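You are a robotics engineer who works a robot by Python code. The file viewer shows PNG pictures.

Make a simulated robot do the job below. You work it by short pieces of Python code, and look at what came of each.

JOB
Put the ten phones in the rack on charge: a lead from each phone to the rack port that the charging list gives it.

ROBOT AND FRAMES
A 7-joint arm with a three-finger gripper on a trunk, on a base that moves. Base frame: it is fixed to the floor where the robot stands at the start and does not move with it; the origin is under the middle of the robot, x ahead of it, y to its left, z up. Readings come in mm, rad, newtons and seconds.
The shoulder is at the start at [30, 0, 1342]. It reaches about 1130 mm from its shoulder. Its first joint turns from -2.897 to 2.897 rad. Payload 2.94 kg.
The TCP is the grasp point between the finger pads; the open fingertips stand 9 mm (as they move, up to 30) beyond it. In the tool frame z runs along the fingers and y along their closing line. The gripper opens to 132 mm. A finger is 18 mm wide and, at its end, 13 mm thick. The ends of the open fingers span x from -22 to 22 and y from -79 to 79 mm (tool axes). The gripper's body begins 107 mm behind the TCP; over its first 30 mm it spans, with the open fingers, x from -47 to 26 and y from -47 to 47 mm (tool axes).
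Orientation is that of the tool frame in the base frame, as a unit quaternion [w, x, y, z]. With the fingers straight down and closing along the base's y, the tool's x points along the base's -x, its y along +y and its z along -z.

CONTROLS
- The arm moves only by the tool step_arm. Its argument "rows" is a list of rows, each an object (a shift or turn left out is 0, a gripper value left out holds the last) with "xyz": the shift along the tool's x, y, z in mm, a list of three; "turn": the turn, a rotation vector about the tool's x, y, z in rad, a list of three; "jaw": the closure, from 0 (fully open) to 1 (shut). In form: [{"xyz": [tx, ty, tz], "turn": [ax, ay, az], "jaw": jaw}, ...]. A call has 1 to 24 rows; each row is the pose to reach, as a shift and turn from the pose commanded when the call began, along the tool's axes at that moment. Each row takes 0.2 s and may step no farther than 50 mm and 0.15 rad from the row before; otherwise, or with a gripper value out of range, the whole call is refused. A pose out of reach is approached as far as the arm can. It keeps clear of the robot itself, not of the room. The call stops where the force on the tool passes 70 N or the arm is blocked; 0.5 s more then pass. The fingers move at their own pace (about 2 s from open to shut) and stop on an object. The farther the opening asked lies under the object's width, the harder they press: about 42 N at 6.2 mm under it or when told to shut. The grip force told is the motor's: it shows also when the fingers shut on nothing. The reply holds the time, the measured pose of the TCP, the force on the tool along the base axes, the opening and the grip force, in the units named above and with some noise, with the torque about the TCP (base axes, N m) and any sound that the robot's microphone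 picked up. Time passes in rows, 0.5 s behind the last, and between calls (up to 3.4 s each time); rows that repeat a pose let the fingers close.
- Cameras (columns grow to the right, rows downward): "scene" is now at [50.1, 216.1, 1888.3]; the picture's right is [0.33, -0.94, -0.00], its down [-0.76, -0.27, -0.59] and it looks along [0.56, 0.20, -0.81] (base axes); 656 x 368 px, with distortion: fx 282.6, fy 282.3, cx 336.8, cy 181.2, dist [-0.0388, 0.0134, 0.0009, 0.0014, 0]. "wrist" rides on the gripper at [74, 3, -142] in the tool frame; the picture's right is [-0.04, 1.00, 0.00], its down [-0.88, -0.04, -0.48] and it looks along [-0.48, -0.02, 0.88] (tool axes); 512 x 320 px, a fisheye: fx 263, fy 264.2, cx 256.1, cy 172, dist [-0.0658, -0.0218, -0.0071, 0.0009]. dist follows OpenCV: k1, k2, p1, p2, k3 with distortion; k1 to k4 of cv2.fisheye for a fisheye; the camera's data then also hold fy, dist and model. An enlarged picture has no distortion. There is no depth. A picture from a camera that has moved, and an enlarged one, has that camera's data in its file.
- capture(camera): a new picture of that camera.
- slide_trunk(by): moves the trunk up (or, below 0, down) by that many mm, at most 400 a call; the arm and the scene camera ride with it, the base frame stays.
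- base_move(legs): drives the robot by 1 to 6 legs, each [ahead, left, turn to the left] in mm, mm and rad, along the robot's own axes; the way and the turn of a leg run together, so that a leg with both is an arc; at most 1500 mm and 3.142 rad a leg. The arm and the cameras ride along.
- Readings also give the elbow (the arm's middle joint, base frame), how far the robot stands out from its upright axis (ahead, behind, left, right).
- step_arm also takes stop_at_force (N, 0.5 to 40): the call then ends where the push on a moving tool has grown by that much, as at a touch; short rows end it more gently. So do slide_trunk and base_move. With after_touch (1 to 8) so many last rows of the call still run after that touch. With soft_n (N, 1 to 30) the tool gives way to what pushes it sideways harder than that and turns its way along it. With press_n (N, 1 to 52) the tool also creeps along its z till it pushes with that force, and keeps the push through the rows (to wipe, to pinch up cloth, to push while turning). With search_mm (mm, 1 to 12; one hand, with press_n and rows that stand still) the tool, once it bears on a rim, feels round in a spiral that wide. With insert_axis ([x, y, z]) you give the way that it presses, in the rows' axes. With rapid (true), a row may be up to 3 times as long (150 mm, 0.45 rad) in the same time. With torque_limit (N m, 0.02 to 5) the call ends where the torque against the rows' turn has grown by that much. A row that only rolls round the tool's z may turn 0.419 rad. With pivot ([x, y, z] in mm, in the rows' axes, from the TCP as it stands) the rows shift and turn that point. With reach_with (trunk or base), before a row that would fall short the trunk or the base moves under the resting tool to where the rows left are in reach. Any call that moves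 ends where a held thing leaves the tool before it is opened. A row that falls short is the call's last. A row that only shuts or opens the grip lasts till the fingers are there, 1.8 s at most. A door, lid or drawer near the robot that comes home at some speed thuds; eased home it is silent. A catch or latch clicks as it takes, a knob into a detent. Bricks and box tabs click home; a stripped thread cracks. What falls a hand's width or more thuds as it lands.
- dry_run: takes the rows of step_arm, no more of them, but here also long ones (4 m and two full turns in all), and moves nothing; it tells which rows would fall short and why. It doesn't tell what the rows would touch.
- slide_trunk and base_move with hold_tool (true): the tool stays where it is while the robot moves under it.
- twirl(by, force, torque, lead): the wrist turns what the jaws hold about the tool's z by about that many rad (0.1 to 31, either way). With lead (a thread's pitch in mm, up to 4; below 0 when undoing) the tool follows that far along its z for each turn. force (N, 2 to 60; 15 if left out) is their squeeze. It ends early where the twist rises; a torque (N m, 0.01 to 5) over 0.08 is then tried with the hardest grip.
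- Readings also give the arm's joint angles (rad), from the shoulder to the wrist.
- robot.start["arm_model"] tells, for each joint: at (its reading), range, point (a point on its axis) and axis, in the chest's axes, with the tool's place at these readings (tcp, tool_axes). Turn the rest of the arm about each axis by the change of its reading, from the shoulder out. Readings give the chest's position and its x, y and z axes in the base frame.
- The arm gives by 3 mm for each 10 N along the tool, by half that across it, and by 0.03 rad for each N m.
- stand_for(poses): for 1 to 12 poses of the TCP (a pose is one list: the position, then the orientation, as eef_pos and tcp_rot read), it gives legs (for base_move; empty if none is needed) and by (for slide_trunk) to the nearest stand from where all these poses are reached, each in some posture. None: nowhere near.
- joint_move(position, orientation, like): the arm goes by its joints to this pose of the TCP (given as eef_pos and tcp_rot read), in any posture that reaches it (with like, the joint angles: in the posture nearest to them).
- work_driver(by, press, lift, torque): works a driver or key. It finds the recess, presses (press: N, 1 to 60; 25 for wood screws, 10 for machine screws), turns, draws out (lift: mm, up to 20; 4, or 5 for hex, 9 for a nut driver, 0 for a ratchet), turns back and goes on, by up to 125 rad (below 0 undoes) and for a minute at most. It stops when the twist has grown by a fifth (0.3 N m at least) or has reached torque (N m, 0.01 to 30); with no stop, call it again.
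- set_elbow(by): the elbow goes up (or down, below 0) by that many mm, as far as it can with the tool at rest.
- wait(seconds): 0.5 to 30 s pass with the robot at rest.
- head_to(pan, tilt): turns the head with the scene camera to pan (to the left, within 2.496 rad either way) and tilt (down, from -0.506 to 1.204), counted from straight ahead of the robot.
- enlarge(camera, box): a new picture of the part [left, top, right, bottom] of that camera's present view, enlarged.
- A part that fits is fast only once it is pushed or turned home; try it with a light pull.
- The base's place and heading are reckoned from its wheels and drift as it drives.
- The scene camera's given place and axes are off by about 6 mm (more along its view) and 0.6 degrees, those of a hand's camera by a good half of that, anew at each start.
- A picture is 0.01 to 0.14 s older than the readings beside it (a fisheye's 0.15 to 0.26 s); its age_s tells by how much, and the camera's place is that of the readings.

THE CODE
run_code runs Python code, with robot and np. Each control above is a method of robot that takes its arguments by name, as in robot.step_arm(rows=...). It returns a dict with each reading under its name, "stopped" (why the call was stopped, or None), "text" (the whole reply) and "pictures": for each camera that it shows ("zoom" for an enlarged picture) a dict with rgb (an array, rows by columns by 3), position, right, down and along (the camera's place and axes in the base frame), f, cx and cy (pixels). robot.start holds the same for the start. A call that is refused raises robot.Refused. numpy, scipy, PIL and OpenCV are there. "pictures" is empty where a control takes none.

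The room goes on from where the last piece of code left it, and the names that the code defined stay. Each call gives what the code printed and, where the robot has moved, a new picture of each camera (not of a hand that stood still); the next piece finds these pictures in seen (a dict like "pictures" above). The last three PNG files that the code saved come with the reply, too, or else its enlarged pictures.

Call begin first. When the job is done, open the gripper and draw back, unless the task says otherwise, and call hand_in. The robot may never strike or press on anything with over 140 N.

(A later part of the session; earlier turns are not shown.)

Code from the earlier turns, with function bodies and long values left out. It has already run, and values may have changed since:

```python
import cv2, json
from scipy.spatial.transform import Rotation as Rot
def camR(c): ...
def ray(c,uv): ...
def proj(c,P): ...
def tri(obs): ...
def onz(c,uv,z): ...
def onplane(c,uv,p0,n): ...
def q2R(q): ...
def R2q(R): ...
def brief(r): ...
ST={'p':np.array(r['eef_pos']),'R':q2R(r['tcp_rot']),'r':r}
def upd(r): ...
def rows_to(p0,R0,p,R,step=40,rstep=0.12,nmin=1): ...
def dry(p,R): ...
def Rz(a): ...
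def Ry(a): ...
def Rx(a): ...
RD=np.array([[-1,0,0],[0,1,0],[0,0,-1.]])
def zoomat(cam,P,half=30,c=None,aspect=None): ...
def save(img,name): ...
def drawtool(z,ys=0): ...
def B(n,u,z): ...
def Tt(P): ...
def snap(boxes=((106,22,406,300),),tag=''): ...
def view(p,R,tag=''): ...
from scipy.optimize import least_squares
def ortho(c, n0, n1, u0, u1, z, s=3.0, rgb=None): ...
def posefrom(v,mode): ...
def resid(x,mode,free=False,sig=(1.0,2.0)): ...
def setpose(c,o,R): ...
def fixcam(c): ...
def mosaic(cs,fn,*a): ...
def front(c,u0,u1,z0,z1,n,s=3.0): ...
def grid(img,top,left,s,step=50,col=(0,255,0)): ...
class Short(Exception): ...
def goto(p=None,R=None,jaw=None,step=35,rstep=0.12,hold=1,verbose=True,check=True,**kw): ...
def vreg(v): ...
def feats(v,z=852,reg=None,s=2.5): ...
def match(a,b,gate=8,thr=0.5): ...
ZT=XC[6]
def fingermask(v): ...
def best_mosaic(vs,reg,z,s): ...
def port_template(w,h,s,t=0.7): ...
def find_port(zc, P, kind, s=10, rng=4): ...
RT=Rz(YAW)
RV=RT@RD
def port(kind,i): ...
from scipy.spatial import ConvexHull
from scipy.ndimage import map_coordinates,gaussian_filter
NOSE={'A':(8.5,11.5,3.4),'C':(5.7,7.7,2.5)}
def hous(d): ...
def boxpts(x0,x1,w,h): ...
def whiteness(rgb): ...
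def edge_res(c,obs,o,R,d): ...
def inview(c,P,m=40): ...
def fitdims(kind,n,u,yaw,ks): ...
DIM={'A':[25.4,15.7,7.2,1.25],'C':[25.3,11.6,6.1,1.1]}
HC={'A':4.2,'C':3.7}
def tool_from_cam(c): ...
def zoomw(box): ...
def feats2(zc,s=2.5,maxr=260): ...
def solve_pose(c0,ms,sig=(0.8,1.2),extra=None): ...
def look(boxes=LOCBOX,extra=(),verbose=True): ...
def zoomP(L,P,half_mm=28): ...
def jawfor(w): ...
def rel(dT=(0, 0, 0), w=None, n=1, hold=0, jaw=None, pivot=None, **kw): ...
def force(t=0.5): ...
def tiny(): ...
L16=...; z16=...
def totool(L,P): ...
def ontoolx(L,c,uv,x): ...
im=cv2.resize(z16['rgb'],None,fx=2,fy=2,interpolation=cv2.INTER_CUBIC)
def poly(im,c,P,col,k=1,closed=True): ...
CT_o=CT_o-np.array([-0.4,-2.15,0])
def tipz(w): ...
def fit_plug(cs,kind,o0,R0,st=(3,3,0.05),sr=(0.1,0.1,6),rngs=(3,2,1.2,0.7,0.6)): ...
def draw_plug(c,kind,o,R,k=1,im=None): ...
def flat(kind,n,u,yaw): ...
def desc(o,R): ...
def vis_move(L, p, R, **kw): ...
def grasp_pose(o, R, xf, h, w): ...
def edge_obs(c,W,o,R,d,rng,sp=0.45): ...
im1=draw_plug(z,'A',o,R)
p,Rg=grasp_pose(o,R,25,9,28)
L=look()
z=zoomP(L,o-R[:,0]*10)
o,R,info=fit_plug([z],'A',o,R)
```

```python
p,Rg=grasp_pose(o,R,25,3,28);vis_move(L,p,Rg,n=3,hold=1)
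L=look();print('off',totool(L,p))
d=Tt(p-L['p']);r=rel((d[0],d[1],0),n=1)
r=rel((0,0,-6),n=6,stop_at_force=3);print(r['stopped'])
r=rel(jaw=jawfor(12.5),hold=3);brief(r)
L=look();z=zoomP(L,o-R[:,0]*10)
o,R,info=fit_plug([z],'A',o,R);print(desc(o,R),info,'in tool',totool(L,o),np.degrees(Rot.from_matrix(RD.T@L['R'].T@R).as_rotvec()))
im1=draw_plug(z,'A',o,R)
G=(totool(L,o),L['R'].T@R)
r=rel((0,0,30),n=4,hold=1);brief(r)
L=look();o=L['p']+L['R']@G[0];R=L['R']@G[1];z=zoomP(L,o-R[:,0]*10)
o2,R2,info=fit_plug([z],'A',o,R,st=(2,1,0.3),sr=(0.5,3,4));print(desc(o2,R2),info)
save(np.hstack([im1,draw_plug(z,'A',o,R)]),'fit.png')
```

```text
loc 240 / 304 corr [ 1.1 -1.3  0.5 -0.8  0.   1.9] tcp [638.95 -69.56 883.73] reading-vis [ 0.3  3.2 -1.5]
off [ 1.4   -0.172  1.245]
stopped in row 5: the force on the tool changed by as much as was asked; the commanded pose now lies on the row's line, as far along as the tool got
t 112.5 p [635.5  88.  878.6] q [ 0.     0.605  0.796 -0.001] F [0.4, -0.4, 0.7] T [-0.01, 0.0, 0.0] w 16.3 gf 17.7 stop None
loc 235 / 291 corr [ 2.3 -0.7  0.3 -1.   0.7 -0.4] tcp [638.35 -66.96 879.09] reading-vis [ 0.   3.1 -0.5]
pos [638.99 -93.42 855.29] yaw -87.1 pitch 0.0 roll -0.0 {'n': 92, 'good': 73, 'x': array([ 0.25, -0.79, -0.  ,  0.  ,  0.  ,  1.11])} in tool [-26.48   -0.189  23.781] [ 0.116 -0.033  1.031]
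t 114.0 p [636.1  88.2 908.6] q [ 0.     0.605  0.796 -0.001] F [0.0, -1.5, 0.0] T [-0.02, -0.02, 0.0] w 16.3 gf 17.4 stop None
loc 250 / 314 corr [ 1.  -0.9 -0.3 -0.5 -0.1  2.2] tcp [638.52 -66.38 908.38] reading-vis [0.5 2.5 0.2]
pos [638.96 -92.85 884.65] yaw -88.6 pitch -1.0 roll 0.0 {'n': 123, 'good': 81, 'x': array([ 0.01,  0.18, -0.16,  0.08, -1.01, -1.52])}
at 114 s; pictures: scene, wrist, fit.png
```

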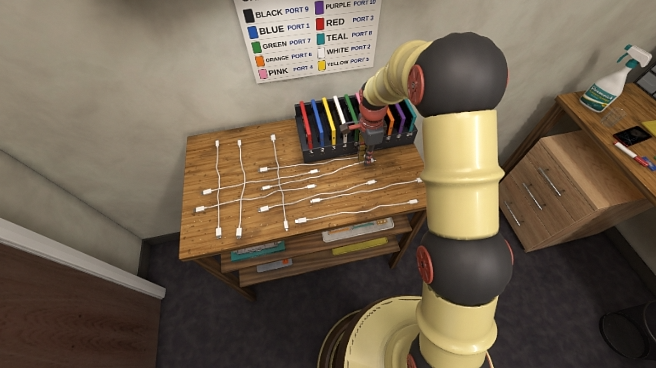

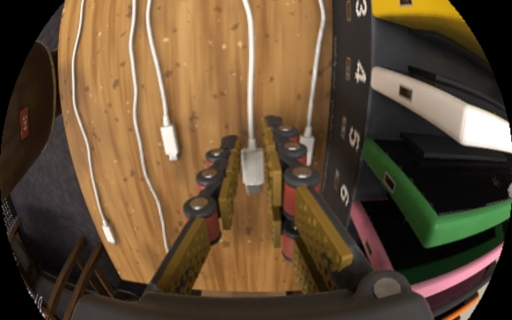

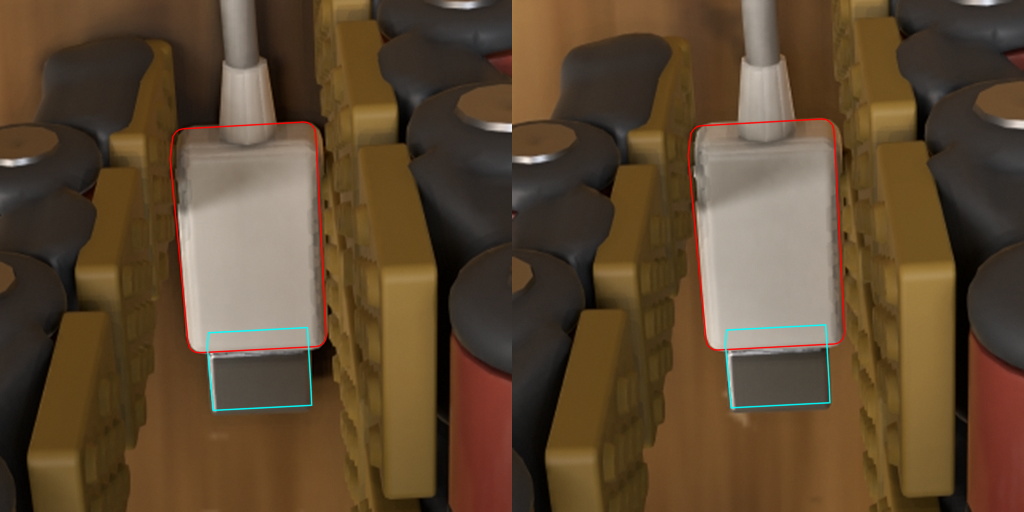

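```python
NOSE={'A':(8.6,11.5,3.6),'C':(5.7,7.7,2.5)}
def model_pts(kind):
    l,w,hh=NOSE[kind];return np.vstack([hous(DIM[kind]),boxpts(0,l,w,hh)])
def ratio(rgb):
    f=rgb.astype(np.float32);r=(f[...,2]+2)/(f[...,0]+6);return gaussian_filter(np.clip(r,0.3,0.8),0.8)*300
def edge_obs2(c,W,o,R,kind,rng,sp=0.5,thr=18):
    d=DIM[kind];X=model_pts(kind);uv=proj(c,o+X@R.T);nh=len(X)-8;out=[]
    ppm=c['f']/np.dot(o-c['position'],c['along']);l,w,hh=NOSE[kind]
    hull=lambda P:cv2.convexHull(proj(c,o+P@R.T).astype(np.float32))
    dw=max(2,int(round(0.22*ppm*2)))
    for idx,excl in ((np.arange(nh),[hull(boxpts(0,l,w+0.8,hh+0.8)),hull(boxpts(-d[0]-8,-d[0],6.6,6))]),(np.arange(nh,nh+8),[hull(boxpts(-d[0],0.4,d[1],d[2]))])):
        h=idx[ConvexHull(uv[idx]).vertices];h2=np.roll(h,-1);cen=uv[idx].mean(0)
        ls=np.linalg.norm(uv[h2]-uv[h],axis=1)/ppm;cum=np.r_[0,np.cumsum(ls)]
        for s in np.arange(0,cum[-1],sp):
            i=min(np.searchsorted(cum,s,'right')-1,len(h)-1);a,b=h[i],h2[i];f=(s-cum[i])/max(ls[i],1e-9)
            t=(uv[b]-uv[a]);t/=np.linalg.norm(t)+1e-12;nr=np.array([t[1],-t[0]])
            if np.dot(nr,uv[a]-cen)<0:nr=-nr
            q=uv[a]*(1-f)+uv[b]*f
            if any(cv2.pointPolygonTest(e,(float(q[0]),float(q[1])),False)>=0 for e in excl): continue
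            ss=np.arange(-rng*ppm-dw*0.5-1,rng*ppm+dw*0.5+1.01,0.5);pp=q+ss[:,None]*nr
            if pp.min()<1 or pp[:,0].max()>W.shape[1]-2 or pp[:,1].max()>W.shape[0]-2: continue
            pr=np.mean([map_coordinates(W,(pp+e*t).T[::-1],order=1) for e in(-1,0,1)],0)
            g=(pr[:-2*dw]-pr[2*dw:]);i=int(np.argmax(g))
            if g[i]<thr or i==0 or i==len(g)-1: continue
            i2=i+0.5*(g[i-1]-g[i+1])/(g[i-1]-2*g[i]+g[i+1]-1e-6)
            out.append((a,b,f,q+nr*(ss[0]+(i2+dw)*0.5),nr,ppm))
    if not out: return None
    a,b,f,q,nr,ppm=[np.array(z) for z in zip(*out)]
    return X[a]*(1-f[:,None])+X[b]*f[:,None],q,nr,ppm
def fit_plug2(cs,kind,o0,R0,st=(3,3,0.05),sr=(0.1,0.1,6),rngs=(3,2,1.2,0.7,0.6),fn=ratio):
    d=DIM[kind];cw=[(c,fn(c['rgb'])) for c in cs];x=np.zeros(6);mid=np.array([-d[0]/2,0,0])
    def pose(x):
        R=R0@Rot.from_rotvec(np.radians(x[3:])).as_matrix();return o0+R0@(mid+x[:3])-R@mid,R
    def er(c,ob,o,R):
        if ob is None: return np.zeros(0)
        return ((proj(c,o+ob[0]@R.T)-ob[1])*ob[2]).sum(1)/ob[3]
    for rng in rngs:
        ob=[edge_obs2(c,W,*pose(x),kind,rng) for c,W in cw]
        e=lambda x:np.concatenate([er(c,o,*pose(x)) for (c,W),o in zip(cw,ob)])
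        for _ in range(3):
            w=1/np.sqrt(1+(e(x)/(0.25*rng))**2)
            x=least_squares(lambda x:np.r_[e(x)*w/0.35,x[:3]/np.array(st),x[3:]/np.array(sr)],x).x
    r=e(x);o,R=pose(x)
    return o,R,dict(n=len(r),good=int((np.abs(r)<0.25).sum()),x=x.round(2))
def gdesc(G): return 'G %s rot %s'%(G[0].round(2),np.degrees(Rot.from_matrix(RD.T@G[1]).as_rotvec()).round(1))
o2,R2,info=fit_plug2([z],'A',o,R,st=(2,1,0.2),sr=(0.5,1,4));print(desc(o2,R2),info)
print(gdesc((totool(L,o2),L['R'].T@R2)))
o3,R3,info=fit_plug2([z],'A',o,R,st=(2,1,3),sr=(3,8,4));print(desc(o3,R3),info)
print(gdesc((totool(L,o3),L['R'].T@R3)))
save(np.hstack([draw_plug(z,'A',o2,R2),np.dstack([ratio(z['rgb']).astype(np.uint8)]*3)]),'fit.png')
```

```text
pos [639.05 -92.93 884.99] yaw -88.2 pitch -1.9 roll 0.1 {'n': 174, 'good': 149, 'x': array([ 0.1 ,  0.16, -0.01,  0.15, -1.89, -1.1 ])}
G [-26.57  -0.27  23.37] rot [ 0.3 -1.9 -0.1]
pos [639.05 -93.74 883.65] yaw -88.0 pitch -5.2 roll 2.0 {'n': 175, 'good': 168, 'x': array([ 0.96,  0.09, -2.09,  2.  , -5.23, -0.79])}
G [-27.39  -0.28  24.72] rot [ 2.2 -5.2  0.2]
at 114 s; pictures: fit.png
```

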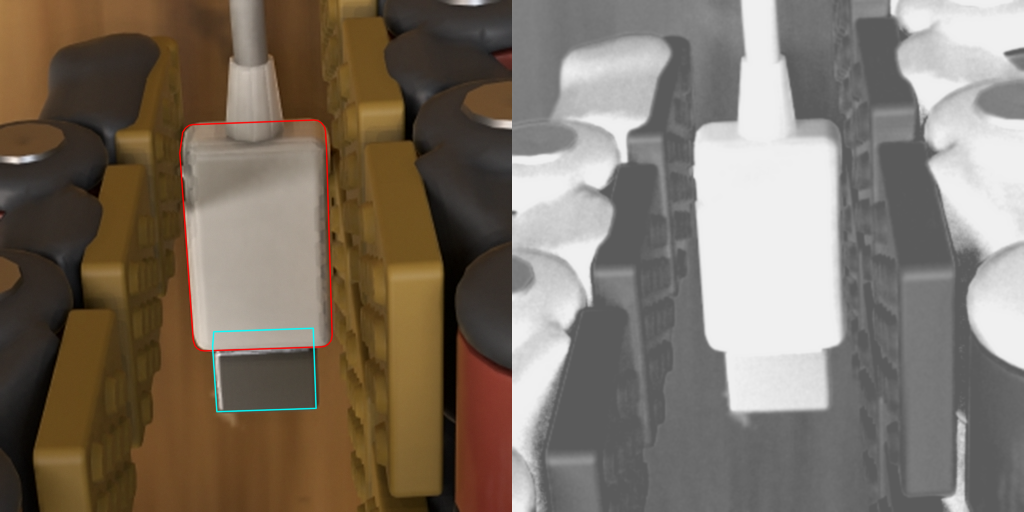

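```python
G=(np.array([-26.5,-0.27,23.4]),RD.copy())
def tool_for(o,R,G):
    Rt=R@G[1].T;return o-Rt@G[0],Rt
def plug_of(L,G): return L['p']+L['R']@G[0],L['R']@G[1]
def at_port(kind,i,gap,R=None):
    P=port(kind,i);return B(P[0]-NOSE[kind][0]-gap,P[1],P[2]),(RT.copy() if R is None else R)
def draw_port(im,c,kind,i,k=1):
    w,h=(13.8,6.2) if kind=='A' else (4.3,10.0);P=port(kind,i)
    poly(im,c,[B(P[0],P[1]+a*w/2,P[2]+b*h/2) for a,b in((1,1),(1,-1),(-1,-1),(-1,1))],(0,255,0),k);return im
def align(kind,i,gap,G,R=None,tol=0.35,it=4,show=True):
    ot,Rp=at_port(kind,i,gap,R);p,Rt=tool_for(ot,Rp,G)
    for k in range(it):
        L=look(verbose=False);o,Rr=plug_of(L,G)
        tip=o+Rr[:,0]*NOSE[kind][0];e=Tt(tip-(ot+Rp[:,0]*NOSE[kind][0]));w=Tt(np.degrees(Rot.from_matrix(Rr@Rp.T).as_rotvec()))
        print(' align',L['n'],'tip err',e.round(2),'rot',w.round(1))
        if (np.abs(e[1:]).max()<tol and abs(e[0])<1.5 and np.abs(w).max()<0.7) or k==it-1: break
        vis_move(L,p,Rt,n=2,hold=2)
    return L,e
p,Rt=tool_for(*at_port('A',5,22),G)
goto(p+[0,0,4],Rt,step=25,rstep=0.1)
L,e=align('A',5,8,G)
o,R=plug_of(L,G);z=zoomP(L,o+R[:,0]*3,36)
save(draw_port(draw_plug(z,'A',o,R),z,'A',5),'fit.png');print(force())
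```

```text
goto err [-1.1 -0.3  1.7] rot [ 0.1 -0.1 -0. ] F [ 0.1  0.7 -0.4] w 16.3 gf 17.9 stop None
 align 428 tip err [-13.99  -1.34   4.71] rot [ 0.1 -0.4  0. ]
 align 431 tip err [-1.36 -1.61  0.45] rot [ 0.  -0.1 -0.1]
 align 431 tip err [ 0.7  -0.57  0.22] rot [-0.  -0.  -0.2]
 align 429 tip err [-0.5   1.04 -0.56] rot [0.1 0.5 0.4]
[-0.138 -0.059  0.02 ]
at 121 s; pictures: scene, wrist, fit.png
```

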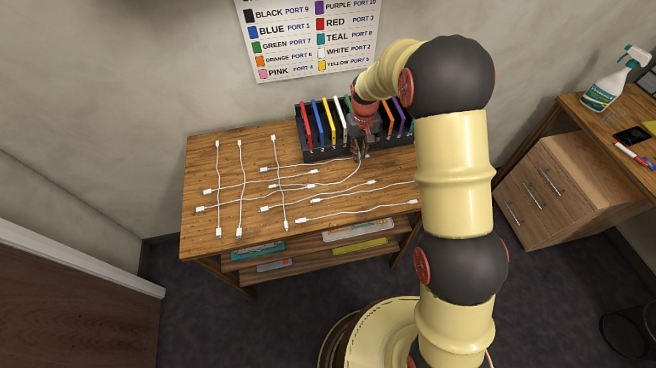

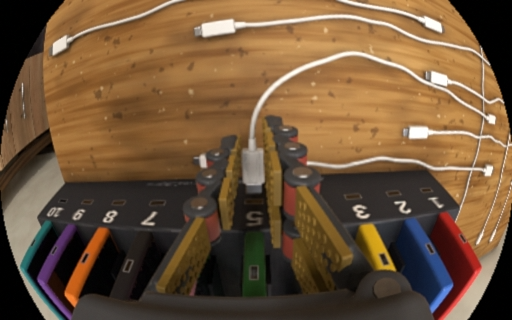

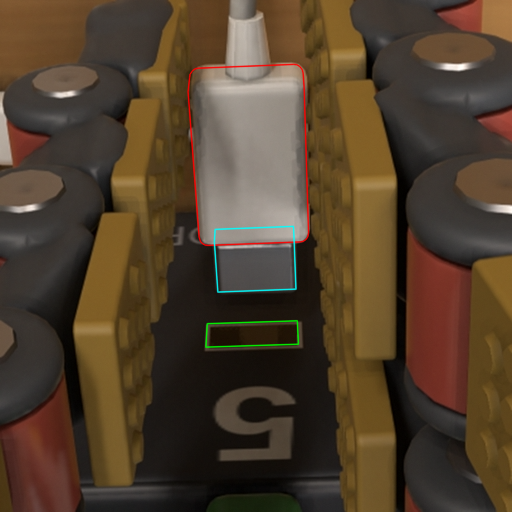

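```python
def tip_err(L,kind,i,G):
    o,Rr=plug_of(L,G);return Tt(o+Rr[:,0]*NOSE[kind][0])-port(kind,i)
def probe(tag):
    L=look(verbose=False);print(tag,'vis',tip_err(L,'A',5,G).round(2),'read',Tt(ST['p']).round(1),'corr',L['x'].round(1),'rot',Tt(np.degrees(Rot.from_matrix(L['R']@RV.T).as_rotvec())).round(2))
force(1);probe('wait');force(1);probe('wait')
rel((0,0,0),hold=2);probe('zero')
for k in range(3): rel((0,-0.5,0),hold=2);probe('u-.5')
for k in range(3): rel((0,0.5,0),hold=2);probe('u+.5')
for k in range(2): rel((0,0,0.5),hold=2);probe('z+.5')
for k in range(2): rel((0,0,-0.5),hold=2);probe('z-.5')
for k in range(2): rel((2,0,0),hold=2);probe('n+2')
tiny()
```

```text
wait vis [-8.31  0.65 -0.64] read [655.2 -44.3 916.4] corr [ 0.5 -0.5  0.3  0.1 -0.1  0. ] rot [-0.01  0.33  0.17]
wait vis [-8.31  0.63 -0.64] read [655.2 -44.3 916.4] corr [ 0.5 -0.5  0.3  0.2 -0.1  0. ] rot [-0.01  0.33  0.17]
zero vis [-8.31  0.64 -0.61] read [655.2 -44.3 916.4] corr [ 0.5 -0.5  0.3  0.2 -0.2  0. ] rot [-0.01  0.32  0.17]
u-.5 vis [-8.44 -0.37 -0.45] read [655.  -45.3 916.9] corr [-0.2 -0.5  0.2  0.4 -0.5  2.3] rot [0.01 0.32 0.19]
u-.5 vis [-8.48 -0.41 -0.46] read [655.  -45.2 916.9] corr [-0.2 -0.6  0.2  0.2 -0.4  1.9] rot [-0.01  0.33  0.17]
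u-.5 vis [-8.48 -0.39 -0.49] read [655.  -45.2 916.9] corr [-0.2 -0.6  0.2  0.2 -0.4  2. ] rot [-0.01  0.34  0.17]
u+.5 vis [-8.34  0.04 -0.39] read [656.2 -43.8 916.7] corr [ 0.2 -1.1  0.9  0.7 -1.2  0.8] rot [-0.    0.35  0.17]
u+.5 vis [-8.19  0.48 -0.32] read [656.2 -43.9 916.7] corr [ 0.3 -0.5  1.1  0.4 -1.3  0.7] rot [-0.01  0.34  0.17]
u+.5 vis [-7.91  1.44 -0.12] read [656.8 -44.  916.9] corr [ 0.2 -0.3  0.2  1.1 -0.3 -1. ] rot [-0.03  0.36  0.17]
z+.5 vis [-7.89  1.32  1.14] read [656.6 -43.2 917.7] corr [ 0.5  0.2 -0.4 -0.1  0.1  0.1] rot [-0.02  0.32  0.17]
z+.5 vis [-7.82  1.21  2.26] read [656.5 -44.4 919.1] corr [-0.1 -0.9 -0.1  0.2 -1.7  0.8] rot [-0.01  0.34  0.17]
z-.5 vis [-7.7   1.1   1.26] read [655.6 -44.1 918.2] corr [-1.   0.9  0.8  0.3 -0.9  1. ] rot [-0.01  0.35  0.17]
z-.5 vis [-8.63  1.25  0.57] read [655.5 -43.9 917.1] corr [ 0.7 -0.6  0.2 -0.3 -0.8  0.8] rot [-0.02  0.31  0.17]
n+2 vis [-5.99  1.54 -0.59] read [659.3 -42.9 916.8] corr [-0.5 -0.2  0.4 -0.4  0.5  0.4] rot [-0.02  0.39  0.16]
n+2 vis [-3.85  1.01 -0.26] read [659.4 -43.3 915.8] corr [ 0.9 -0.2 -0.6 -0.7  0.5  1.2] rot [-0.    0.37  0.18]
at 132 s; pictures: scene, wrist, none.png
```

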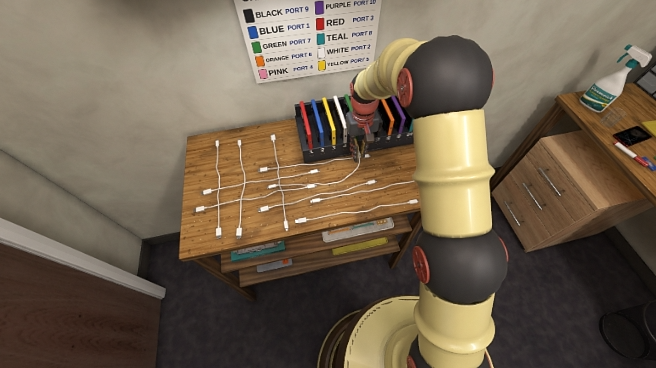

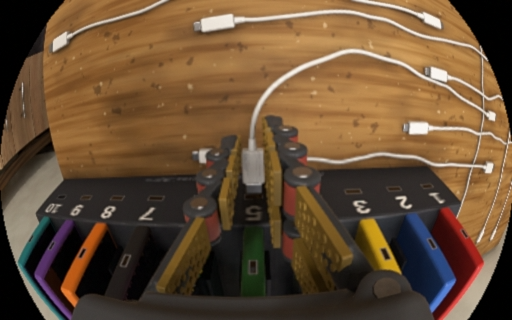

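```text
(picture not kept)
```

```python
def align(kind,i,gap,G,R=None,tol=0.4,it=8,off=(0,0)):
    ot,Rp=at_port(kind,i,gap,R);ot=ot+B(0,*off);p,Rt=tool_for(ot,Rp,G)
    for k in range(it):
        L=look(verbose=False);o,Rr=plug_of(L,G)
        tip=o+Rr[:,0]*NOSE[kind][0];e=Tt(tip-(ot+Rp[:,0]*NOSE[kind][0]));w=Tt(np.degrees(Rot.from_matrix(Rr@Rp.T).as_rotvec()))
        print(' align',L['n'],'tip err',e.round(2),'rot',w.round(1))
        if (np.abs(e[1:]).max()<tol and abs(e[0])<1.2 and np.abs(w).max()<0.8) or k==it-1: break
        if np.abs(w).max()>0.6: vis_move(L,p,Rt,n=2,hold=2)
        else:
            d=-e*np.where(np.abs(e)>1.5,1,0.75)
            if abs(e[0])<0.8:d[0]=0
            rel(d,n=2,hold=2)
    return L,e
def show(L,kind,i,G,half=36,name='fit.png'):
    o,R=plug_of(L,G);z=zoomP(L,o-R[:,0]*2,half);im=draw_port(draw_plug(z,kind,o,R),z,kind,i)
    if name: save(im,name)
    return im
L,e=align('A',5,2,G)
F0=force()
r=rel((12,0,0),n=12,stop_at_force=8);print(r['text'])
F=force();L=look();print('F',F-F0,'tip',tip_err(L,'A',5,G))
im=show(L,'A',5,G)
```

```text
align 439 tip err [-1.85  1.01 -0.25] rot [-0.   0.4  0.2]
 align 432 tip err [-0.97  0.63  0.08] rot [-0.   0.3  0.2]
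 align 461 tip err [0.34 0.31 0.5 ] rot [-0.   0.4  0.2]
 align 435 tip err [ 0.26  0.26 -0.36] rot [-0.   0.3  0.2]
time: 138.2
eef_pos: [659.6, 114.1, 917.2]
tcp_rot: [-0.007, -0.12, 0.993, 0.0]
contact_force: [-0.9, -0.3, 1.8]
wrist_torque: [0.02, 0.02, 0.04]
gripper_width: 16.3
gripper_force: 17.5
joint angles: [-0.176, 0.628, 0.091, 1.616, 0.0, 0.815, -0.065]
elbow: [336.7, 55.4, 1444.6]
joints allow a turn about the tool's z of: [2.967, -2.793]
trunk travel left (down, up): [-187.0, 353.0]
robot x, y, heading: [-1.1, -0.1, 0.003]
stands out: [721.0, 270.0, 274.0, 270.0]
chest position: [7.1, 2.6, 1122.2]
chest axes: [[1.0, 0.0, -0.0054], [0.0, 1.0, -0.0019], [0.0054, 0.0019, 1.0]]
head pan, tilt: [-0.002, 0.998]
stopped in row 10: the force on the tool changed by as much as was asked; the commanded pose now lies on the row's line, as far along as the tool got
loc 422 / 470 corr [ 0.6 -1.   1.   0.7  2.6  0.1] tcp [667.95 -46.72 916.73] reading-vis [-0.2  2.6  0.3]
F [ 0.211 -0.061  0.28 ] tip [ 3.802  0.149 -0.001]
at 139 s; pictures: scene, wrist, fit.png
```

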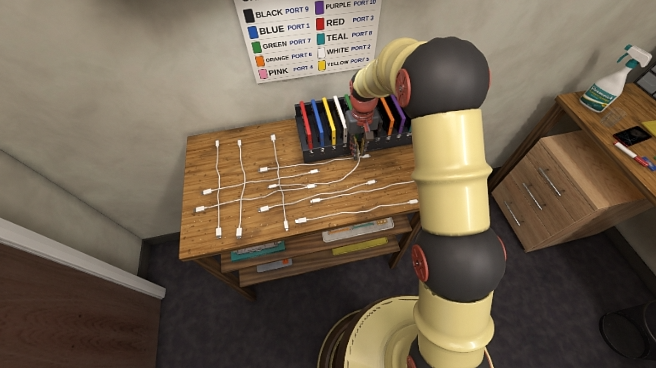

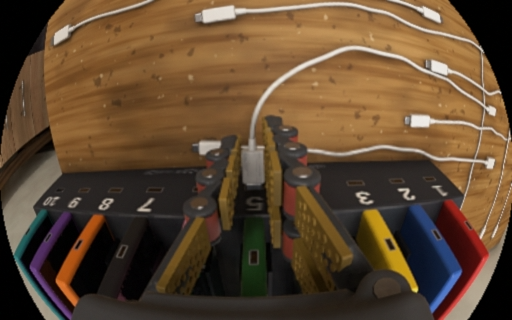

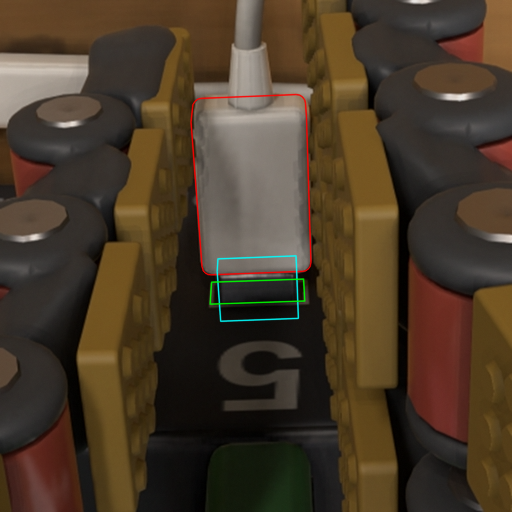

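```python
r=rel(jaw=jawfor(11),hold=2);brief(r)
def extra(r):
    return [l for l in r['text'].split('\n') if not any(l.startswith(k) for k in('time','eef_pos','tcp_rot','contact_force','mean force','wrist_torque','gripper_','joint','elbow','trunk tr','robot x','stands out','chest','head pan'))]
for k in range(8):
    r=rel((1,0,0),hold=3);F=Tt(r.get('mean force',r['contact_force']));L=look(verbose=False)
    print(k,'F',F.round(1),'T',Tt(r['wrist_torque']).round(2),'tip',tip_err(L,'A',5,G).round(2),extra(r))
    if F[0]<-17: break
im=show(L,'A',5,G)
```

```text
t 139.4 p [659.5 114.1 917.1] q [-0.005 -0.121  0.993 -0.001] F [0.0, 0.3, -0.4] T [-0.01, 0.04, 0.05] w 16.3 gf 24.0 stop None
0 F [-2.7  1.3 -0.2] T [0.05 0.05 0.02] tip [ 3.87  0.14 -0.14] []
1 F [-5.6  1.6  1.1] T [0.07 0.08 0.08] tip [ 3.85  0.14 -0.09] []
2 F [-7.9  2.3  1.3] T [0.04 0.14 0.07] tip [ 3.93  0.16 -0.09] []
3 F [-9.9  3.1  3.1] T [0.07 0.12 0.08] tip [ 4.49  0.1  -0.17] []
4 F [-11.    3.2   2.2] T [0.09 0.13 0.1 ] tip [ 5.09  0.06 -0.15] []
5 F [-8.7  3.3 -0.1] T [0.08 0.22 0.1 ] tip [ 6.56  0.05 -0.14] []
6 F [-7.9  1.2  1.3] T [0.03 0.14 0.01] tip [ 7.97  0.12 -0.19] ['heard: snap']
7 F [-8.4  0.3  1.2] T [0.04 0.21 0.01] tip [ 8.91  0.17 -0.12] []
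at 147 s; pictures: scene, wrist, fit.png
```

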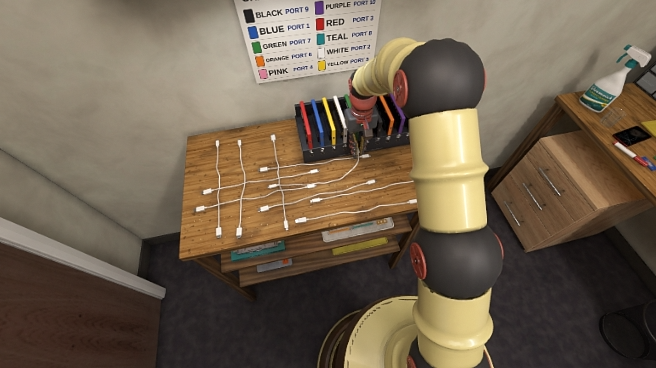

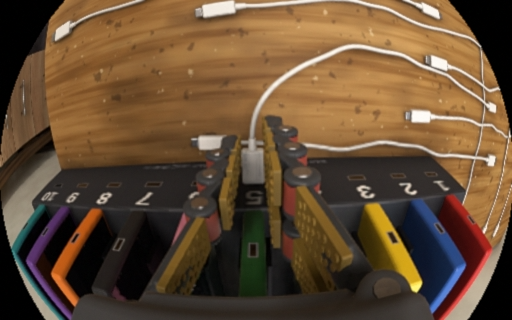

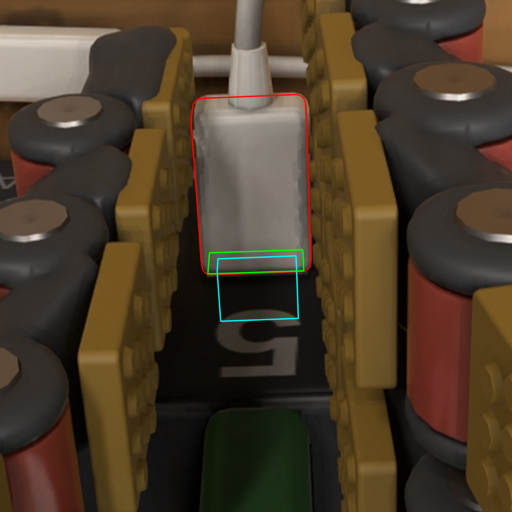

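```python
def stepn(d,kind,i,G,vis=True):
    r=rel((d,0,0),hold=3);F=Tt(r.get('mean force',r['contact_force']))
    e=tip_err(look(verbose=False),kind,i,G).round(2) if vis else None
    print(' step',d,'F',F.round(1),'tip',e,extra(r));return F,e,r
stepn(1,'A',5,G);stepn(-3,'A',5,G);stepn(-1.5,'A',5,G);stepn(-1,'A',5,G);
tiny()
```

```text
step 1 F [-10.7   0.3   1.6] tip [ 8.94  0.15 -0.14] []
 step -3 F [-5.  -0.4  2.3] tip [ 8.99  0.15 -0.16] []
 step -1.5 F [-1.8  1.   1.8] tip [ 8.97  0.14 -0.13] []
 step -1 F [ 3.3 -0.3  1.3] tip [ 8.95  0.17 -0.06] []
at 150 s; pictures: scene, wrist, none.png
```

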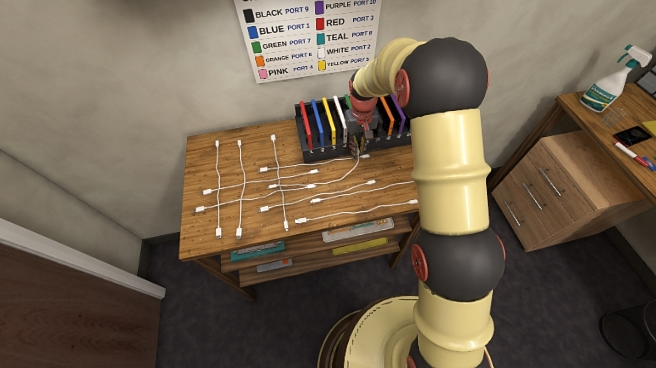

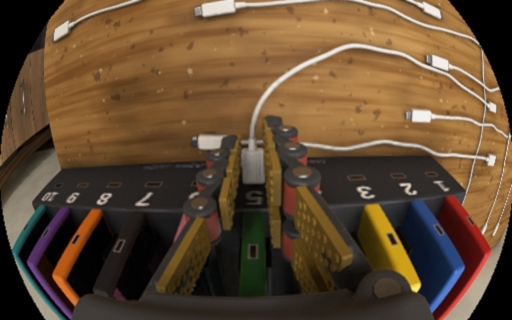

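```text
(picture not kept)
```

```python
rel((0.8,0,0),hold=1)
r=rel(jaw=jawfor(24),hold=2);brief(r)
r=rel((-3,0,16),n=4);brief(r)
r=rel((-40,0,70),n=4,hold=1);brief(r)
L=look()
o,R=B(*(port('A',5)+[0.35,0,0])),RT
z=zoomP(L,o-R[:,0]*10,45);save(draw_plug(z,'A',o,R),'fit.png')
```

```text
t 152.5 p [663.5 115.3 915.3] q [-0.002 -0.12   0.993 -0.003] F [-0.3, 0.3, -0.9] T [0.0, -0.02, 0.05] w 24.2 gf 0.1 stop None
t 153.7 p [660.1 112.9 932.2] q [-0.002 -0.121  0.993  0.001] F [0.5, 0.1, 0.7] T [-0.02, -0.03, 0.01] w 24.2 gf 0.1 stop None
t 155.2 p [ 624.2  102.4 1002.1] q [-0.002 -0.121  0.993  0.001] F [0.5, 1.1, 0.8] T [0.02, 0.0, -0.01] w 24.2 gf 0.0 stop None
loc 441 / 502 corr [-1.1 -1.3  1.7  0.7 -0.6  0.4] tcp [ 629.73  -48.88 1002.43] reading-vis [ 1.   1.6 -0.3]
at 155 s; pictures: scene, wrist, fit.png
```

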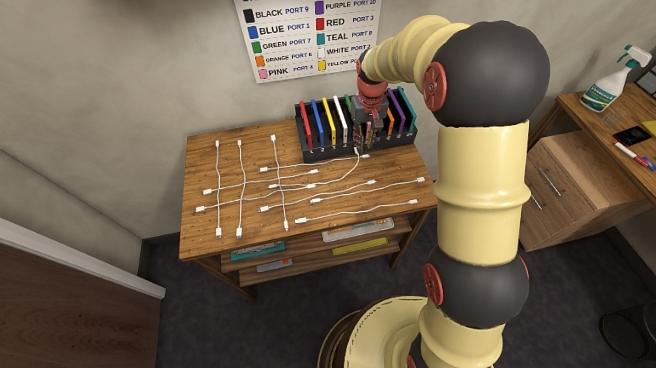

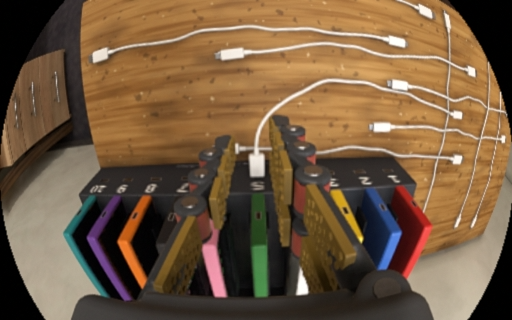

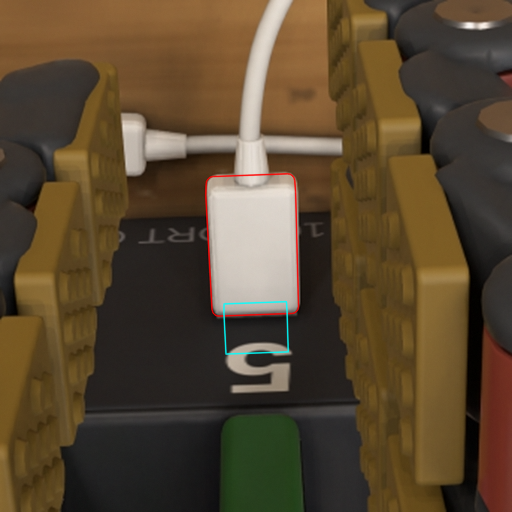

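```python
def overview(u=50,n=575,z=1130,name='ov.png',reg=(400,900,-300,590),s=1.3,move=True):
    if move:
        if ST['p'][2]<1040: 
            q=Tt(ST['p']);goto(B(min(q[0],640),q[1],1060),verbose=False)
        goto(B(n,u,z),RT@Ry(12)@RD,jaw=0.0,verbose=False)
    rr=robot.capture(camera='wrist');c=fixcam(rr['pictures']['wrist'])
    zs=[setpose(zoomw(b),c['position'],camR(c)) for b in [(70,20,250,200),(260,20,440,200),(170,20,340,190),(170,130,340,290)]]
    im=mosaic([c]+zs,ortho,*reg,ZT+3,s);ST['ov']=dict(c=c,z=zs)
    im=grid(im,reg[1],reg[3],s)
    if name: save(im,name)
    return im
im=overview(u=130,z=1140)
```

```text
at 158 s; pictures: scene, wrist, ov.png
```

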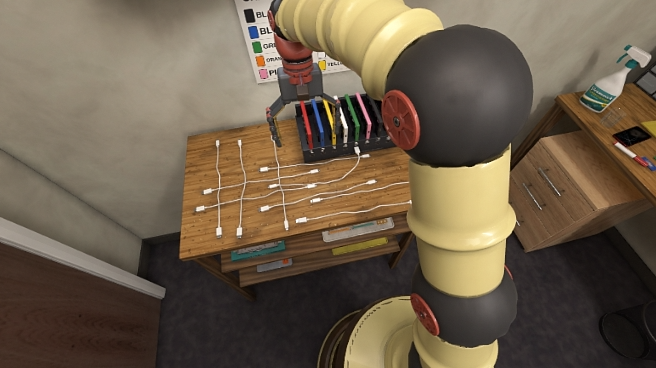

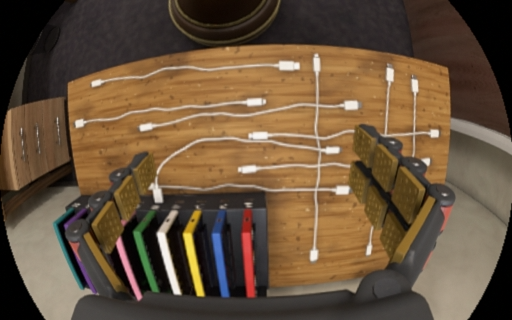

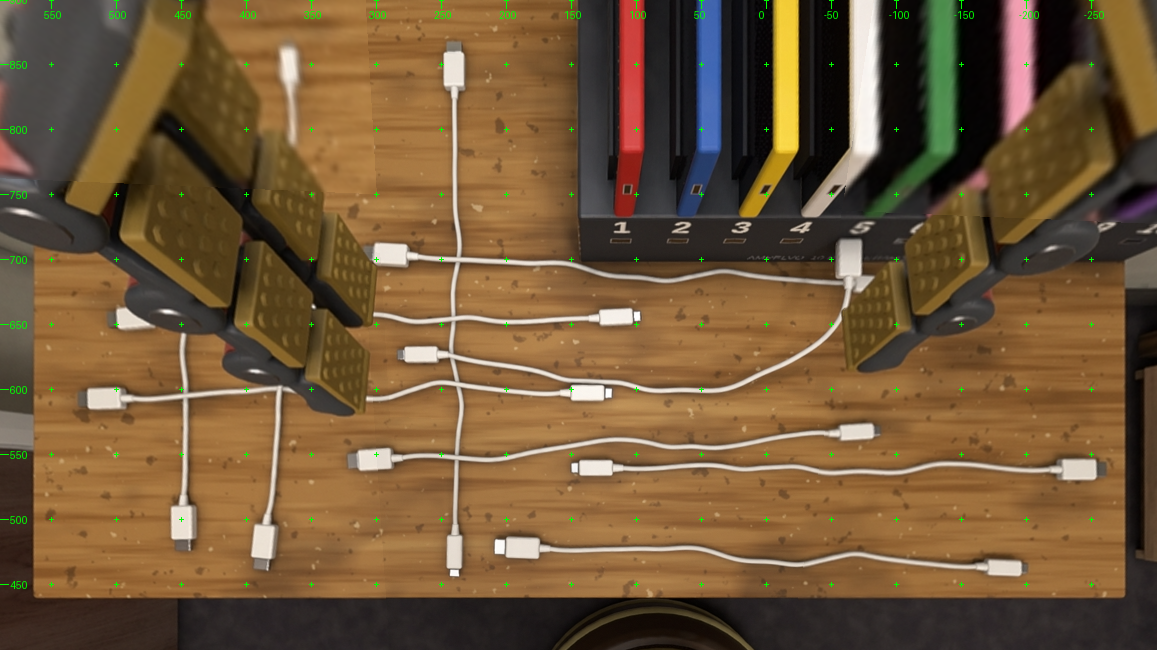

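```python
def grasp_pose(o,R,xf,h,w,lean=0):
    # xf: housing front ahead of the tool's middle; h: lowest fingertip corner over the table; lean: hand tipped back toward the cable
    yaw=np.degrees(np.arctan2(R[1,0],R[0,0]));Rg=Rz(yaw)@Ry(-lean)@RD
    ref=np.array([-xf,0,tipz(w)-4]);p=o-Rg@ref
    low=min((Rg@np.array([x,0,tipz(w)]))[2] for x in(-20,20))
    p[2]=ZT+h-low;return p,Rg
def find_plug(kind,o,R,first=False):
    L=look(verbose=False);z=zoomP(L,o-R[:,0]*10,34 if first else 28)
    if first:
        best=None
        for dx in(0,-4,4):
            for dy in(0,-4,4):
                a=fit_plug2([z],kind,o+R@[dx,dy,0],R,st=(5,5,0.05),sr=(0.1,0.1,10),rngs=(3.5,2,1,0.6))
                if best is None or a[2]['good']>best[2]['good']: best=a
                if a[2]['good']>0.85*a[2]['n'] and a[2]['good']>110: break
            else: continue
            break
        o,R,info=best
    else: o,R,info=fit_plug2([z],kind,o,R,rngs=(1.5,1,0.6))
    print(' plug',desc(o,R),info['good'],'/',info['n'],'loc',L['n'])
    return L,z,o,R,info
def hover(kind,n,u,yaw,xf=25.5,lean=0,w=None,safe=1000,h=40):
    w=w or DIM[kind][1]+12;o,R=flat(kind,n,u,yaw);p,Rg=grasp_pose(o,R,xf,h,w,lean)
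    if np.linalg.norm((ST['p']-p)[:2])>25:
        if ST['p'][2]<safe-15: goto([ST['p'][0],ST['p'][1],safe],verbose=False)
        goto([p[0],p[1],safe],Rg,jaw=jawfor(w),verbose=False)
    goto(p,Rg,jaw=jawfor(w),hold=2,verbose=False)
    L,z,o,R,info=find_plug(kind,o,R,True)
    H.update(kind=kind,o=o,R=R,xf=xf,lean=lean,w=w,L=L,z=z,info=info)
    return draw_plug(z,kind,o,R)
H={}
im=hover('A',539.5,-251,-90.1,h=16)
# size of the outline as the colour ratio shows it
def fit_dims2(z,kind,o,R):
    global DIM,NOSE
    W=ratio(z['rgb']);ob=edge_obs2(z,W,o,R,kind,0.7);X=ob[0];d=DIM[kind];l,w,hh=NOSE[kind]
    def f(x):
        Y=X.copy();nose=X[:,0]>0.05
        Y[~nose,0]*=1+x[3]/d[0];Y[~nose,1]*=1+x[4]/d[1];Y[nose,0]*=1+x[5]/l;Y[nose,1]*=1+x[6]/w
        Rr=R@Rz(x[2]);return ((proj(z,o+R@[x[0],x[1],0]+Y@Rr.T)-ob[1])*ob[2]).sum(1)/ob[3]
    s=least_squares(f,np.zeros(7),loss='cauchy',f_scale=0.1);print('dims change',s.x.round(2),np.median(np.abs(s.fun)));return s.x
dd=fit_dims2(H['z'],'A',H['o'],H['R'])
save(im,'fit.png')
```

```text
plug pos [ 539.76 -251.56  855.3 ] yaw -90.0 pitch -0.0 roll 0.0 159 / 175 loc 209
dims change [-0.18 -0.01 -0.05  0.21  0.3   0.41  0.4 ] 0.03199377132171717
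at 164 s; pictures: scene, wrist, fit.png
```

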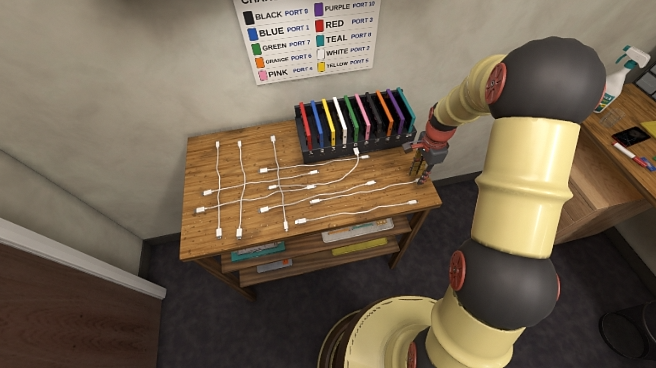

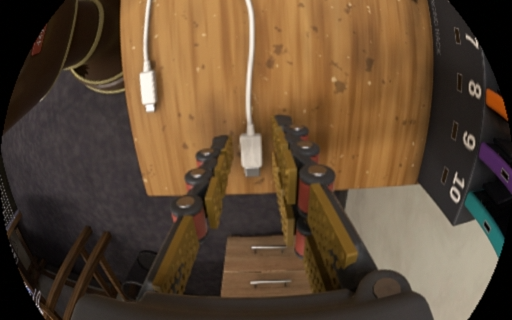

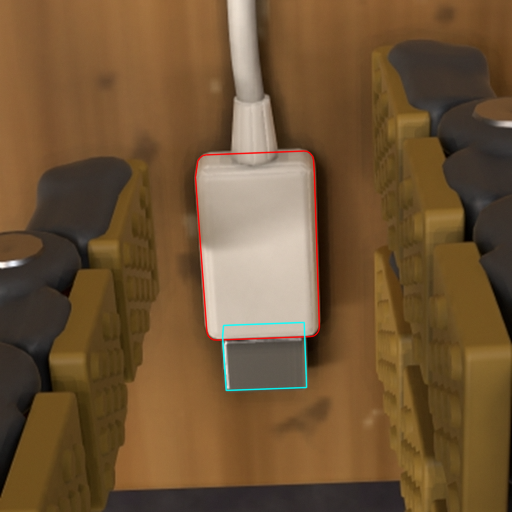

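```python
DIM['A']=[25.6,16.0,7.3,1.25];NOSE['A']=(9.0,11.9,3.6)
def inhand(kind,G,L=None,free=False,verbose=True):
    L=L or look(verbose=False);o,R=plug_of(L,G);z=zoomP(L,o-R[:,0]*10)
    if free: o2,R2,info=fit_plug2([z],kind,o,R,st=(3,1,1.0),sr=(2,8,4),rngs=(3,2,1,0.6,0.6))
    else: o2,R2,info=fit_plug2([z],kind,o,R,st=(2,1,0.12),sr=(0.4,1.5,4),rngs=(2,1,0.6,0.6))
    G2=(totool(L,o2),L['R'].T@R2)
    if verbose: print(' inhand',gdesc(G2),info['good'],'/',info['n'])
    return G2,draw_plug(z,kind,o2,R2),info
def grab(under=5.0,lift=25):
    kind,o,R,xf,lean,w,L=[H[k] for k in('kind','o','R','xf','lean','w','L')]
    assert H['info']['good']>70
    p,Rg=grasp_pose(o,R,xf,11,w,lean)
    if np.linalg.norm(p-L['p'])>8:
        vis_move(L,p,Rg,n=3,hold=2);L,z,o,R,info=find_plug(kind,o,R)
    p,Rg=grasp_pose(o,R,xf,3,w,lean)
    d=p-L['p'];assert np.linalg.norm(d[:2])<5.5
    r=vis_move(L,p,Rg,n=5,hold=2,stop_at_force=6)
    if r['stopped']: print('early touch',r['stopped'])
    for k in range(3):
        L,z,o,R,info=find_plug(kind,o,R);p,Rg=grasp_pose(o,R,xf,3,w,lean);d=Tt(p-L['p'])
        if np.linalg.norm(d[:2])<1.0: break
        rel((d[0]*.85,d[1]*.85,0),hold=2)
    r=rel((0,0,-7),n=7,stop_at_force=3)
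    if not r['stopped']: print('no touch')
    r=rel(jaw=jawfor(DIM[kind][1]-under),hold=3)
    L=look(verbose=False);z=zoomP(L,o-R[:,0]*10)
    o,R,info=fit_plug2([z],kind,o+[0,0,0.3],R,st=(3,3,0.1),sr=(0.3,0.6,6),rngs=(3,2,1,0.6))
    G=(totool(L,o),L['R'].T@R);low=min((L['p']+L['R']@[x,0,tipz(r['gripper_width'])])[2] for x in(-20,20))-ZT
    print(' closed w',r['gripper_width'],'gf',r['gripper_force'],'tips over table',round(low,2),gdesc(G),info['good'],'/',info['n'])
    im1=draw_plug(z,kind,o,R)
    r=rel((0,0,lift),n=4,hold=2);print(' lifted w',r['gripper_width'],'gf',r['gripper_force'],extra(r))
    G,im2,info=inhand(kind,G);H['G']=G
    return G,np.hstack([im1,im2])
G,im=grab();save(im,'fit.png')
```

```text
plug pos [ 539.78 -251.48  855.3 ] yaw -90.1 pitch -0.0 roll 0.0 151 / 173 loc 191
 plug pos [ 539.78 -251.51  855.3 ] yaw -90.0 pitch -0.0 roll 0.0 143 / 175 loc 197
 closed w 16.1 gf 25.6 tips over table 0.9 G [-26.68  -0.34  23.94] rot [-0.1 -0.2 -0.6] 120 / 174
 lifted w 16.1 gf 25.1 []
 inhand G [-26.61  -0.37  24.03] rot [-0.1  0.1 -0.8] 79 / 143
at 170 s; pictures: scene, wrist, fit.png
```

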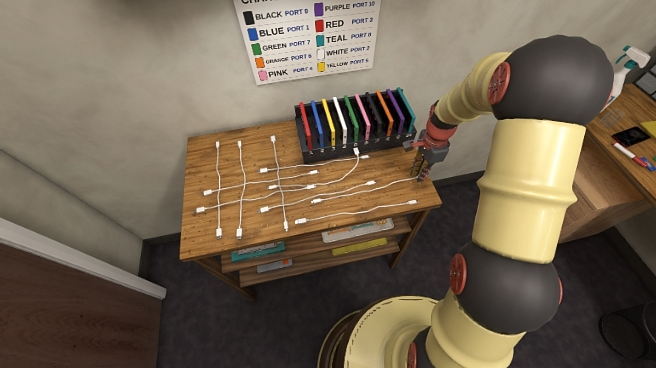

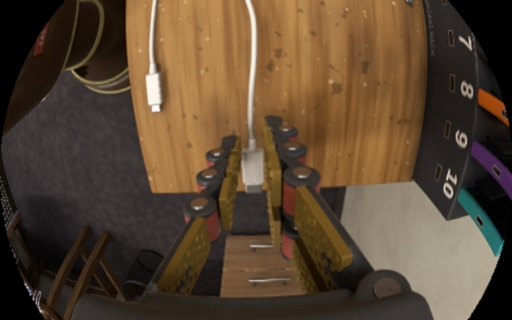

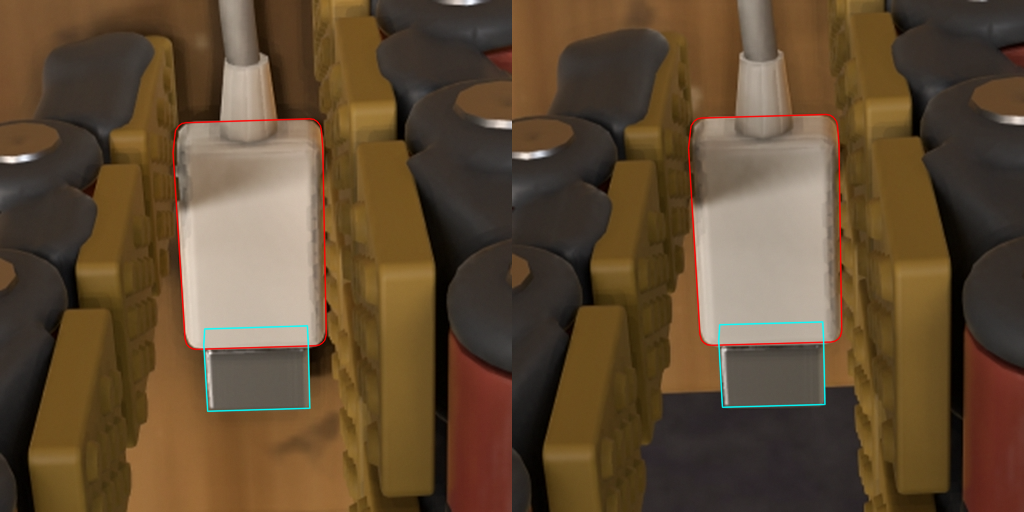

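```python
def push_home(kind,i,G,R=None,fmax=19,enter=None):
    full=NOSE[kind][0];enter=enter or (2.2 if kind=='A' else 1.2)
    r=rel((full+3,0,0),n=int(full+3),stop_at_force=7);snap='snap' in r['text']
    L=look(verbose=False);e=tip_err(L,kind,i,G);print(' first push',bool(r['stopped']),'tip',e.round(2),extra(r)[1:])
    if e[0]<enter: return False,L
    for k in range(12):
        F,e,r=stepn(2.5 if k==0 else 1.3,kind,i,G);snap|='snap' in r['text']
        if (e[0]>full-0.5 and F[0]<-9 and snap) or F[0]<-fmax or e[0]>full+2: break
    H['F']=F;H['snap']=snap;H['depth']=e[0]
    return bool(snap and e[0]>full-0.7),ST['L']
def pull_test(kind,i,G):
    F=H['F']
    F,e,r=stepn(max(-5,F[0]/3.0),kind,i,G,vis=False)
    for k in range(5):
        if F[0]>1.5: break
        F,e,r=stepn(-1.0,kind,i,G,vis=False)
    e=tip_err(look(verbose=False),kind,i,G);print(' pull',F.round(1),'tip',e.round(2))
    rel(F/3.0*np.array([1,0.5,0.7]),hold=1)
    return e[0]>H['depth']-0.6
def release_A(i,w=23):
    r=rel(jaw=jawfor(w),hold=2)
    r=rel((-3,0,16),n=4,stop_at_force=8)
    if r['stopped']: print(r['text']);raise Short()
    r=rel((-30,0,50),n=4,hold=1)
    L=look(verbose=False);o,R=B(*port('A',i)),RT
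    z=zoomP(L,o-R[:,0]*10,45);return draw_plug(z,'A',o,R)
p,Rt=tool_for(*at_port('A',6,22),G)
goto(p+[0,0,8],Rt,step=25,rstep=0.1)
L,e=align('A',6,2,G)
im1=show(L,'A',6,G)
ok,L=push_home('A',6,G);print(ok)
im2=show(L,'A',6,G)
if ok and pull_test('A',6,G): im2=release_A(6)
save(np.hstack([im1,im2]),'fit.png')
```

```text
goto err [ 2.2 -0.6 -0.8] rot [ 0.1  0.1 -0. ] F [-0.1  0.   0.6] w 16.1 gf 25.3 stop None
 align 331 tip err [-17.35  -0.62   6.72] rot [-0.3  0.2 -0.4]
 align 347 tip err [-0.08 -0.92 -1.37] rot [0.  0.2 0. ]
 align 331 tip err [-0.54 -1.25  0.61] rot [0.  0.1 0. ]
 align 328 tip err [-0.04  0.01 -0.49] rot [0.  0.2 0. ]
 align 337 tip err [-1.08  1.12  1.41] rot [0.  0.1 0. ]
 align 326 tip err [-0.09  0.72 -0.3 ] rot [0.  0.2 0. ]
 align 345 tip err [-0.77 -0.31  0.11] rot [0.  0.2 0. ]
 first push True tip [3.51 0.16 0.15] []
 step 2.5 F [-4.3  2.3  1.1] tip [3.55 0.15 0.05] []
 step 1.3 F [-7.2  2.5  3.3] tip [ 3.94  0.08 -0.14] []
 step 1.3 F [-8.8  3.2  3.9] tip [ 4.52  0.01 -0.57] []
 step 1.3 F [-9.5  3.2  3.7] tip [ 4.82 -0.05 -1.12] []
 step 1.3 F [-11.2   2.2   3.5] tip [ 5.38 -0.05 -1.18] []
 step 1.3 F [-8.2  1.2  2.8] tip [ 8.    0.01 -1.15] ['heard: snap']
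 step 1.3 F [-8.3  1.1  2.4] tip [ 8.91  0.01 -1.14] []
 step 1.3 F [-9.3  0.9  2.2] tip [ 9.32 -0.02 -1.12] []
True
 step -3.114190210427607 F [-2.9  1.  -1. ] tip None []
 step -1.0 F [-2.3  1.4  0. ] tip None []
 step -1.0 F [-0.9  1.  -0.7] tip None []
 step -1.0 F [ 4.   2.5 -2.2] tip None []
 pull [ 4.   2.5 -2.2] tip [ 9.34  0.02 -1.  ]
at 197 s; pictures: scene, wrist, fit.png
```

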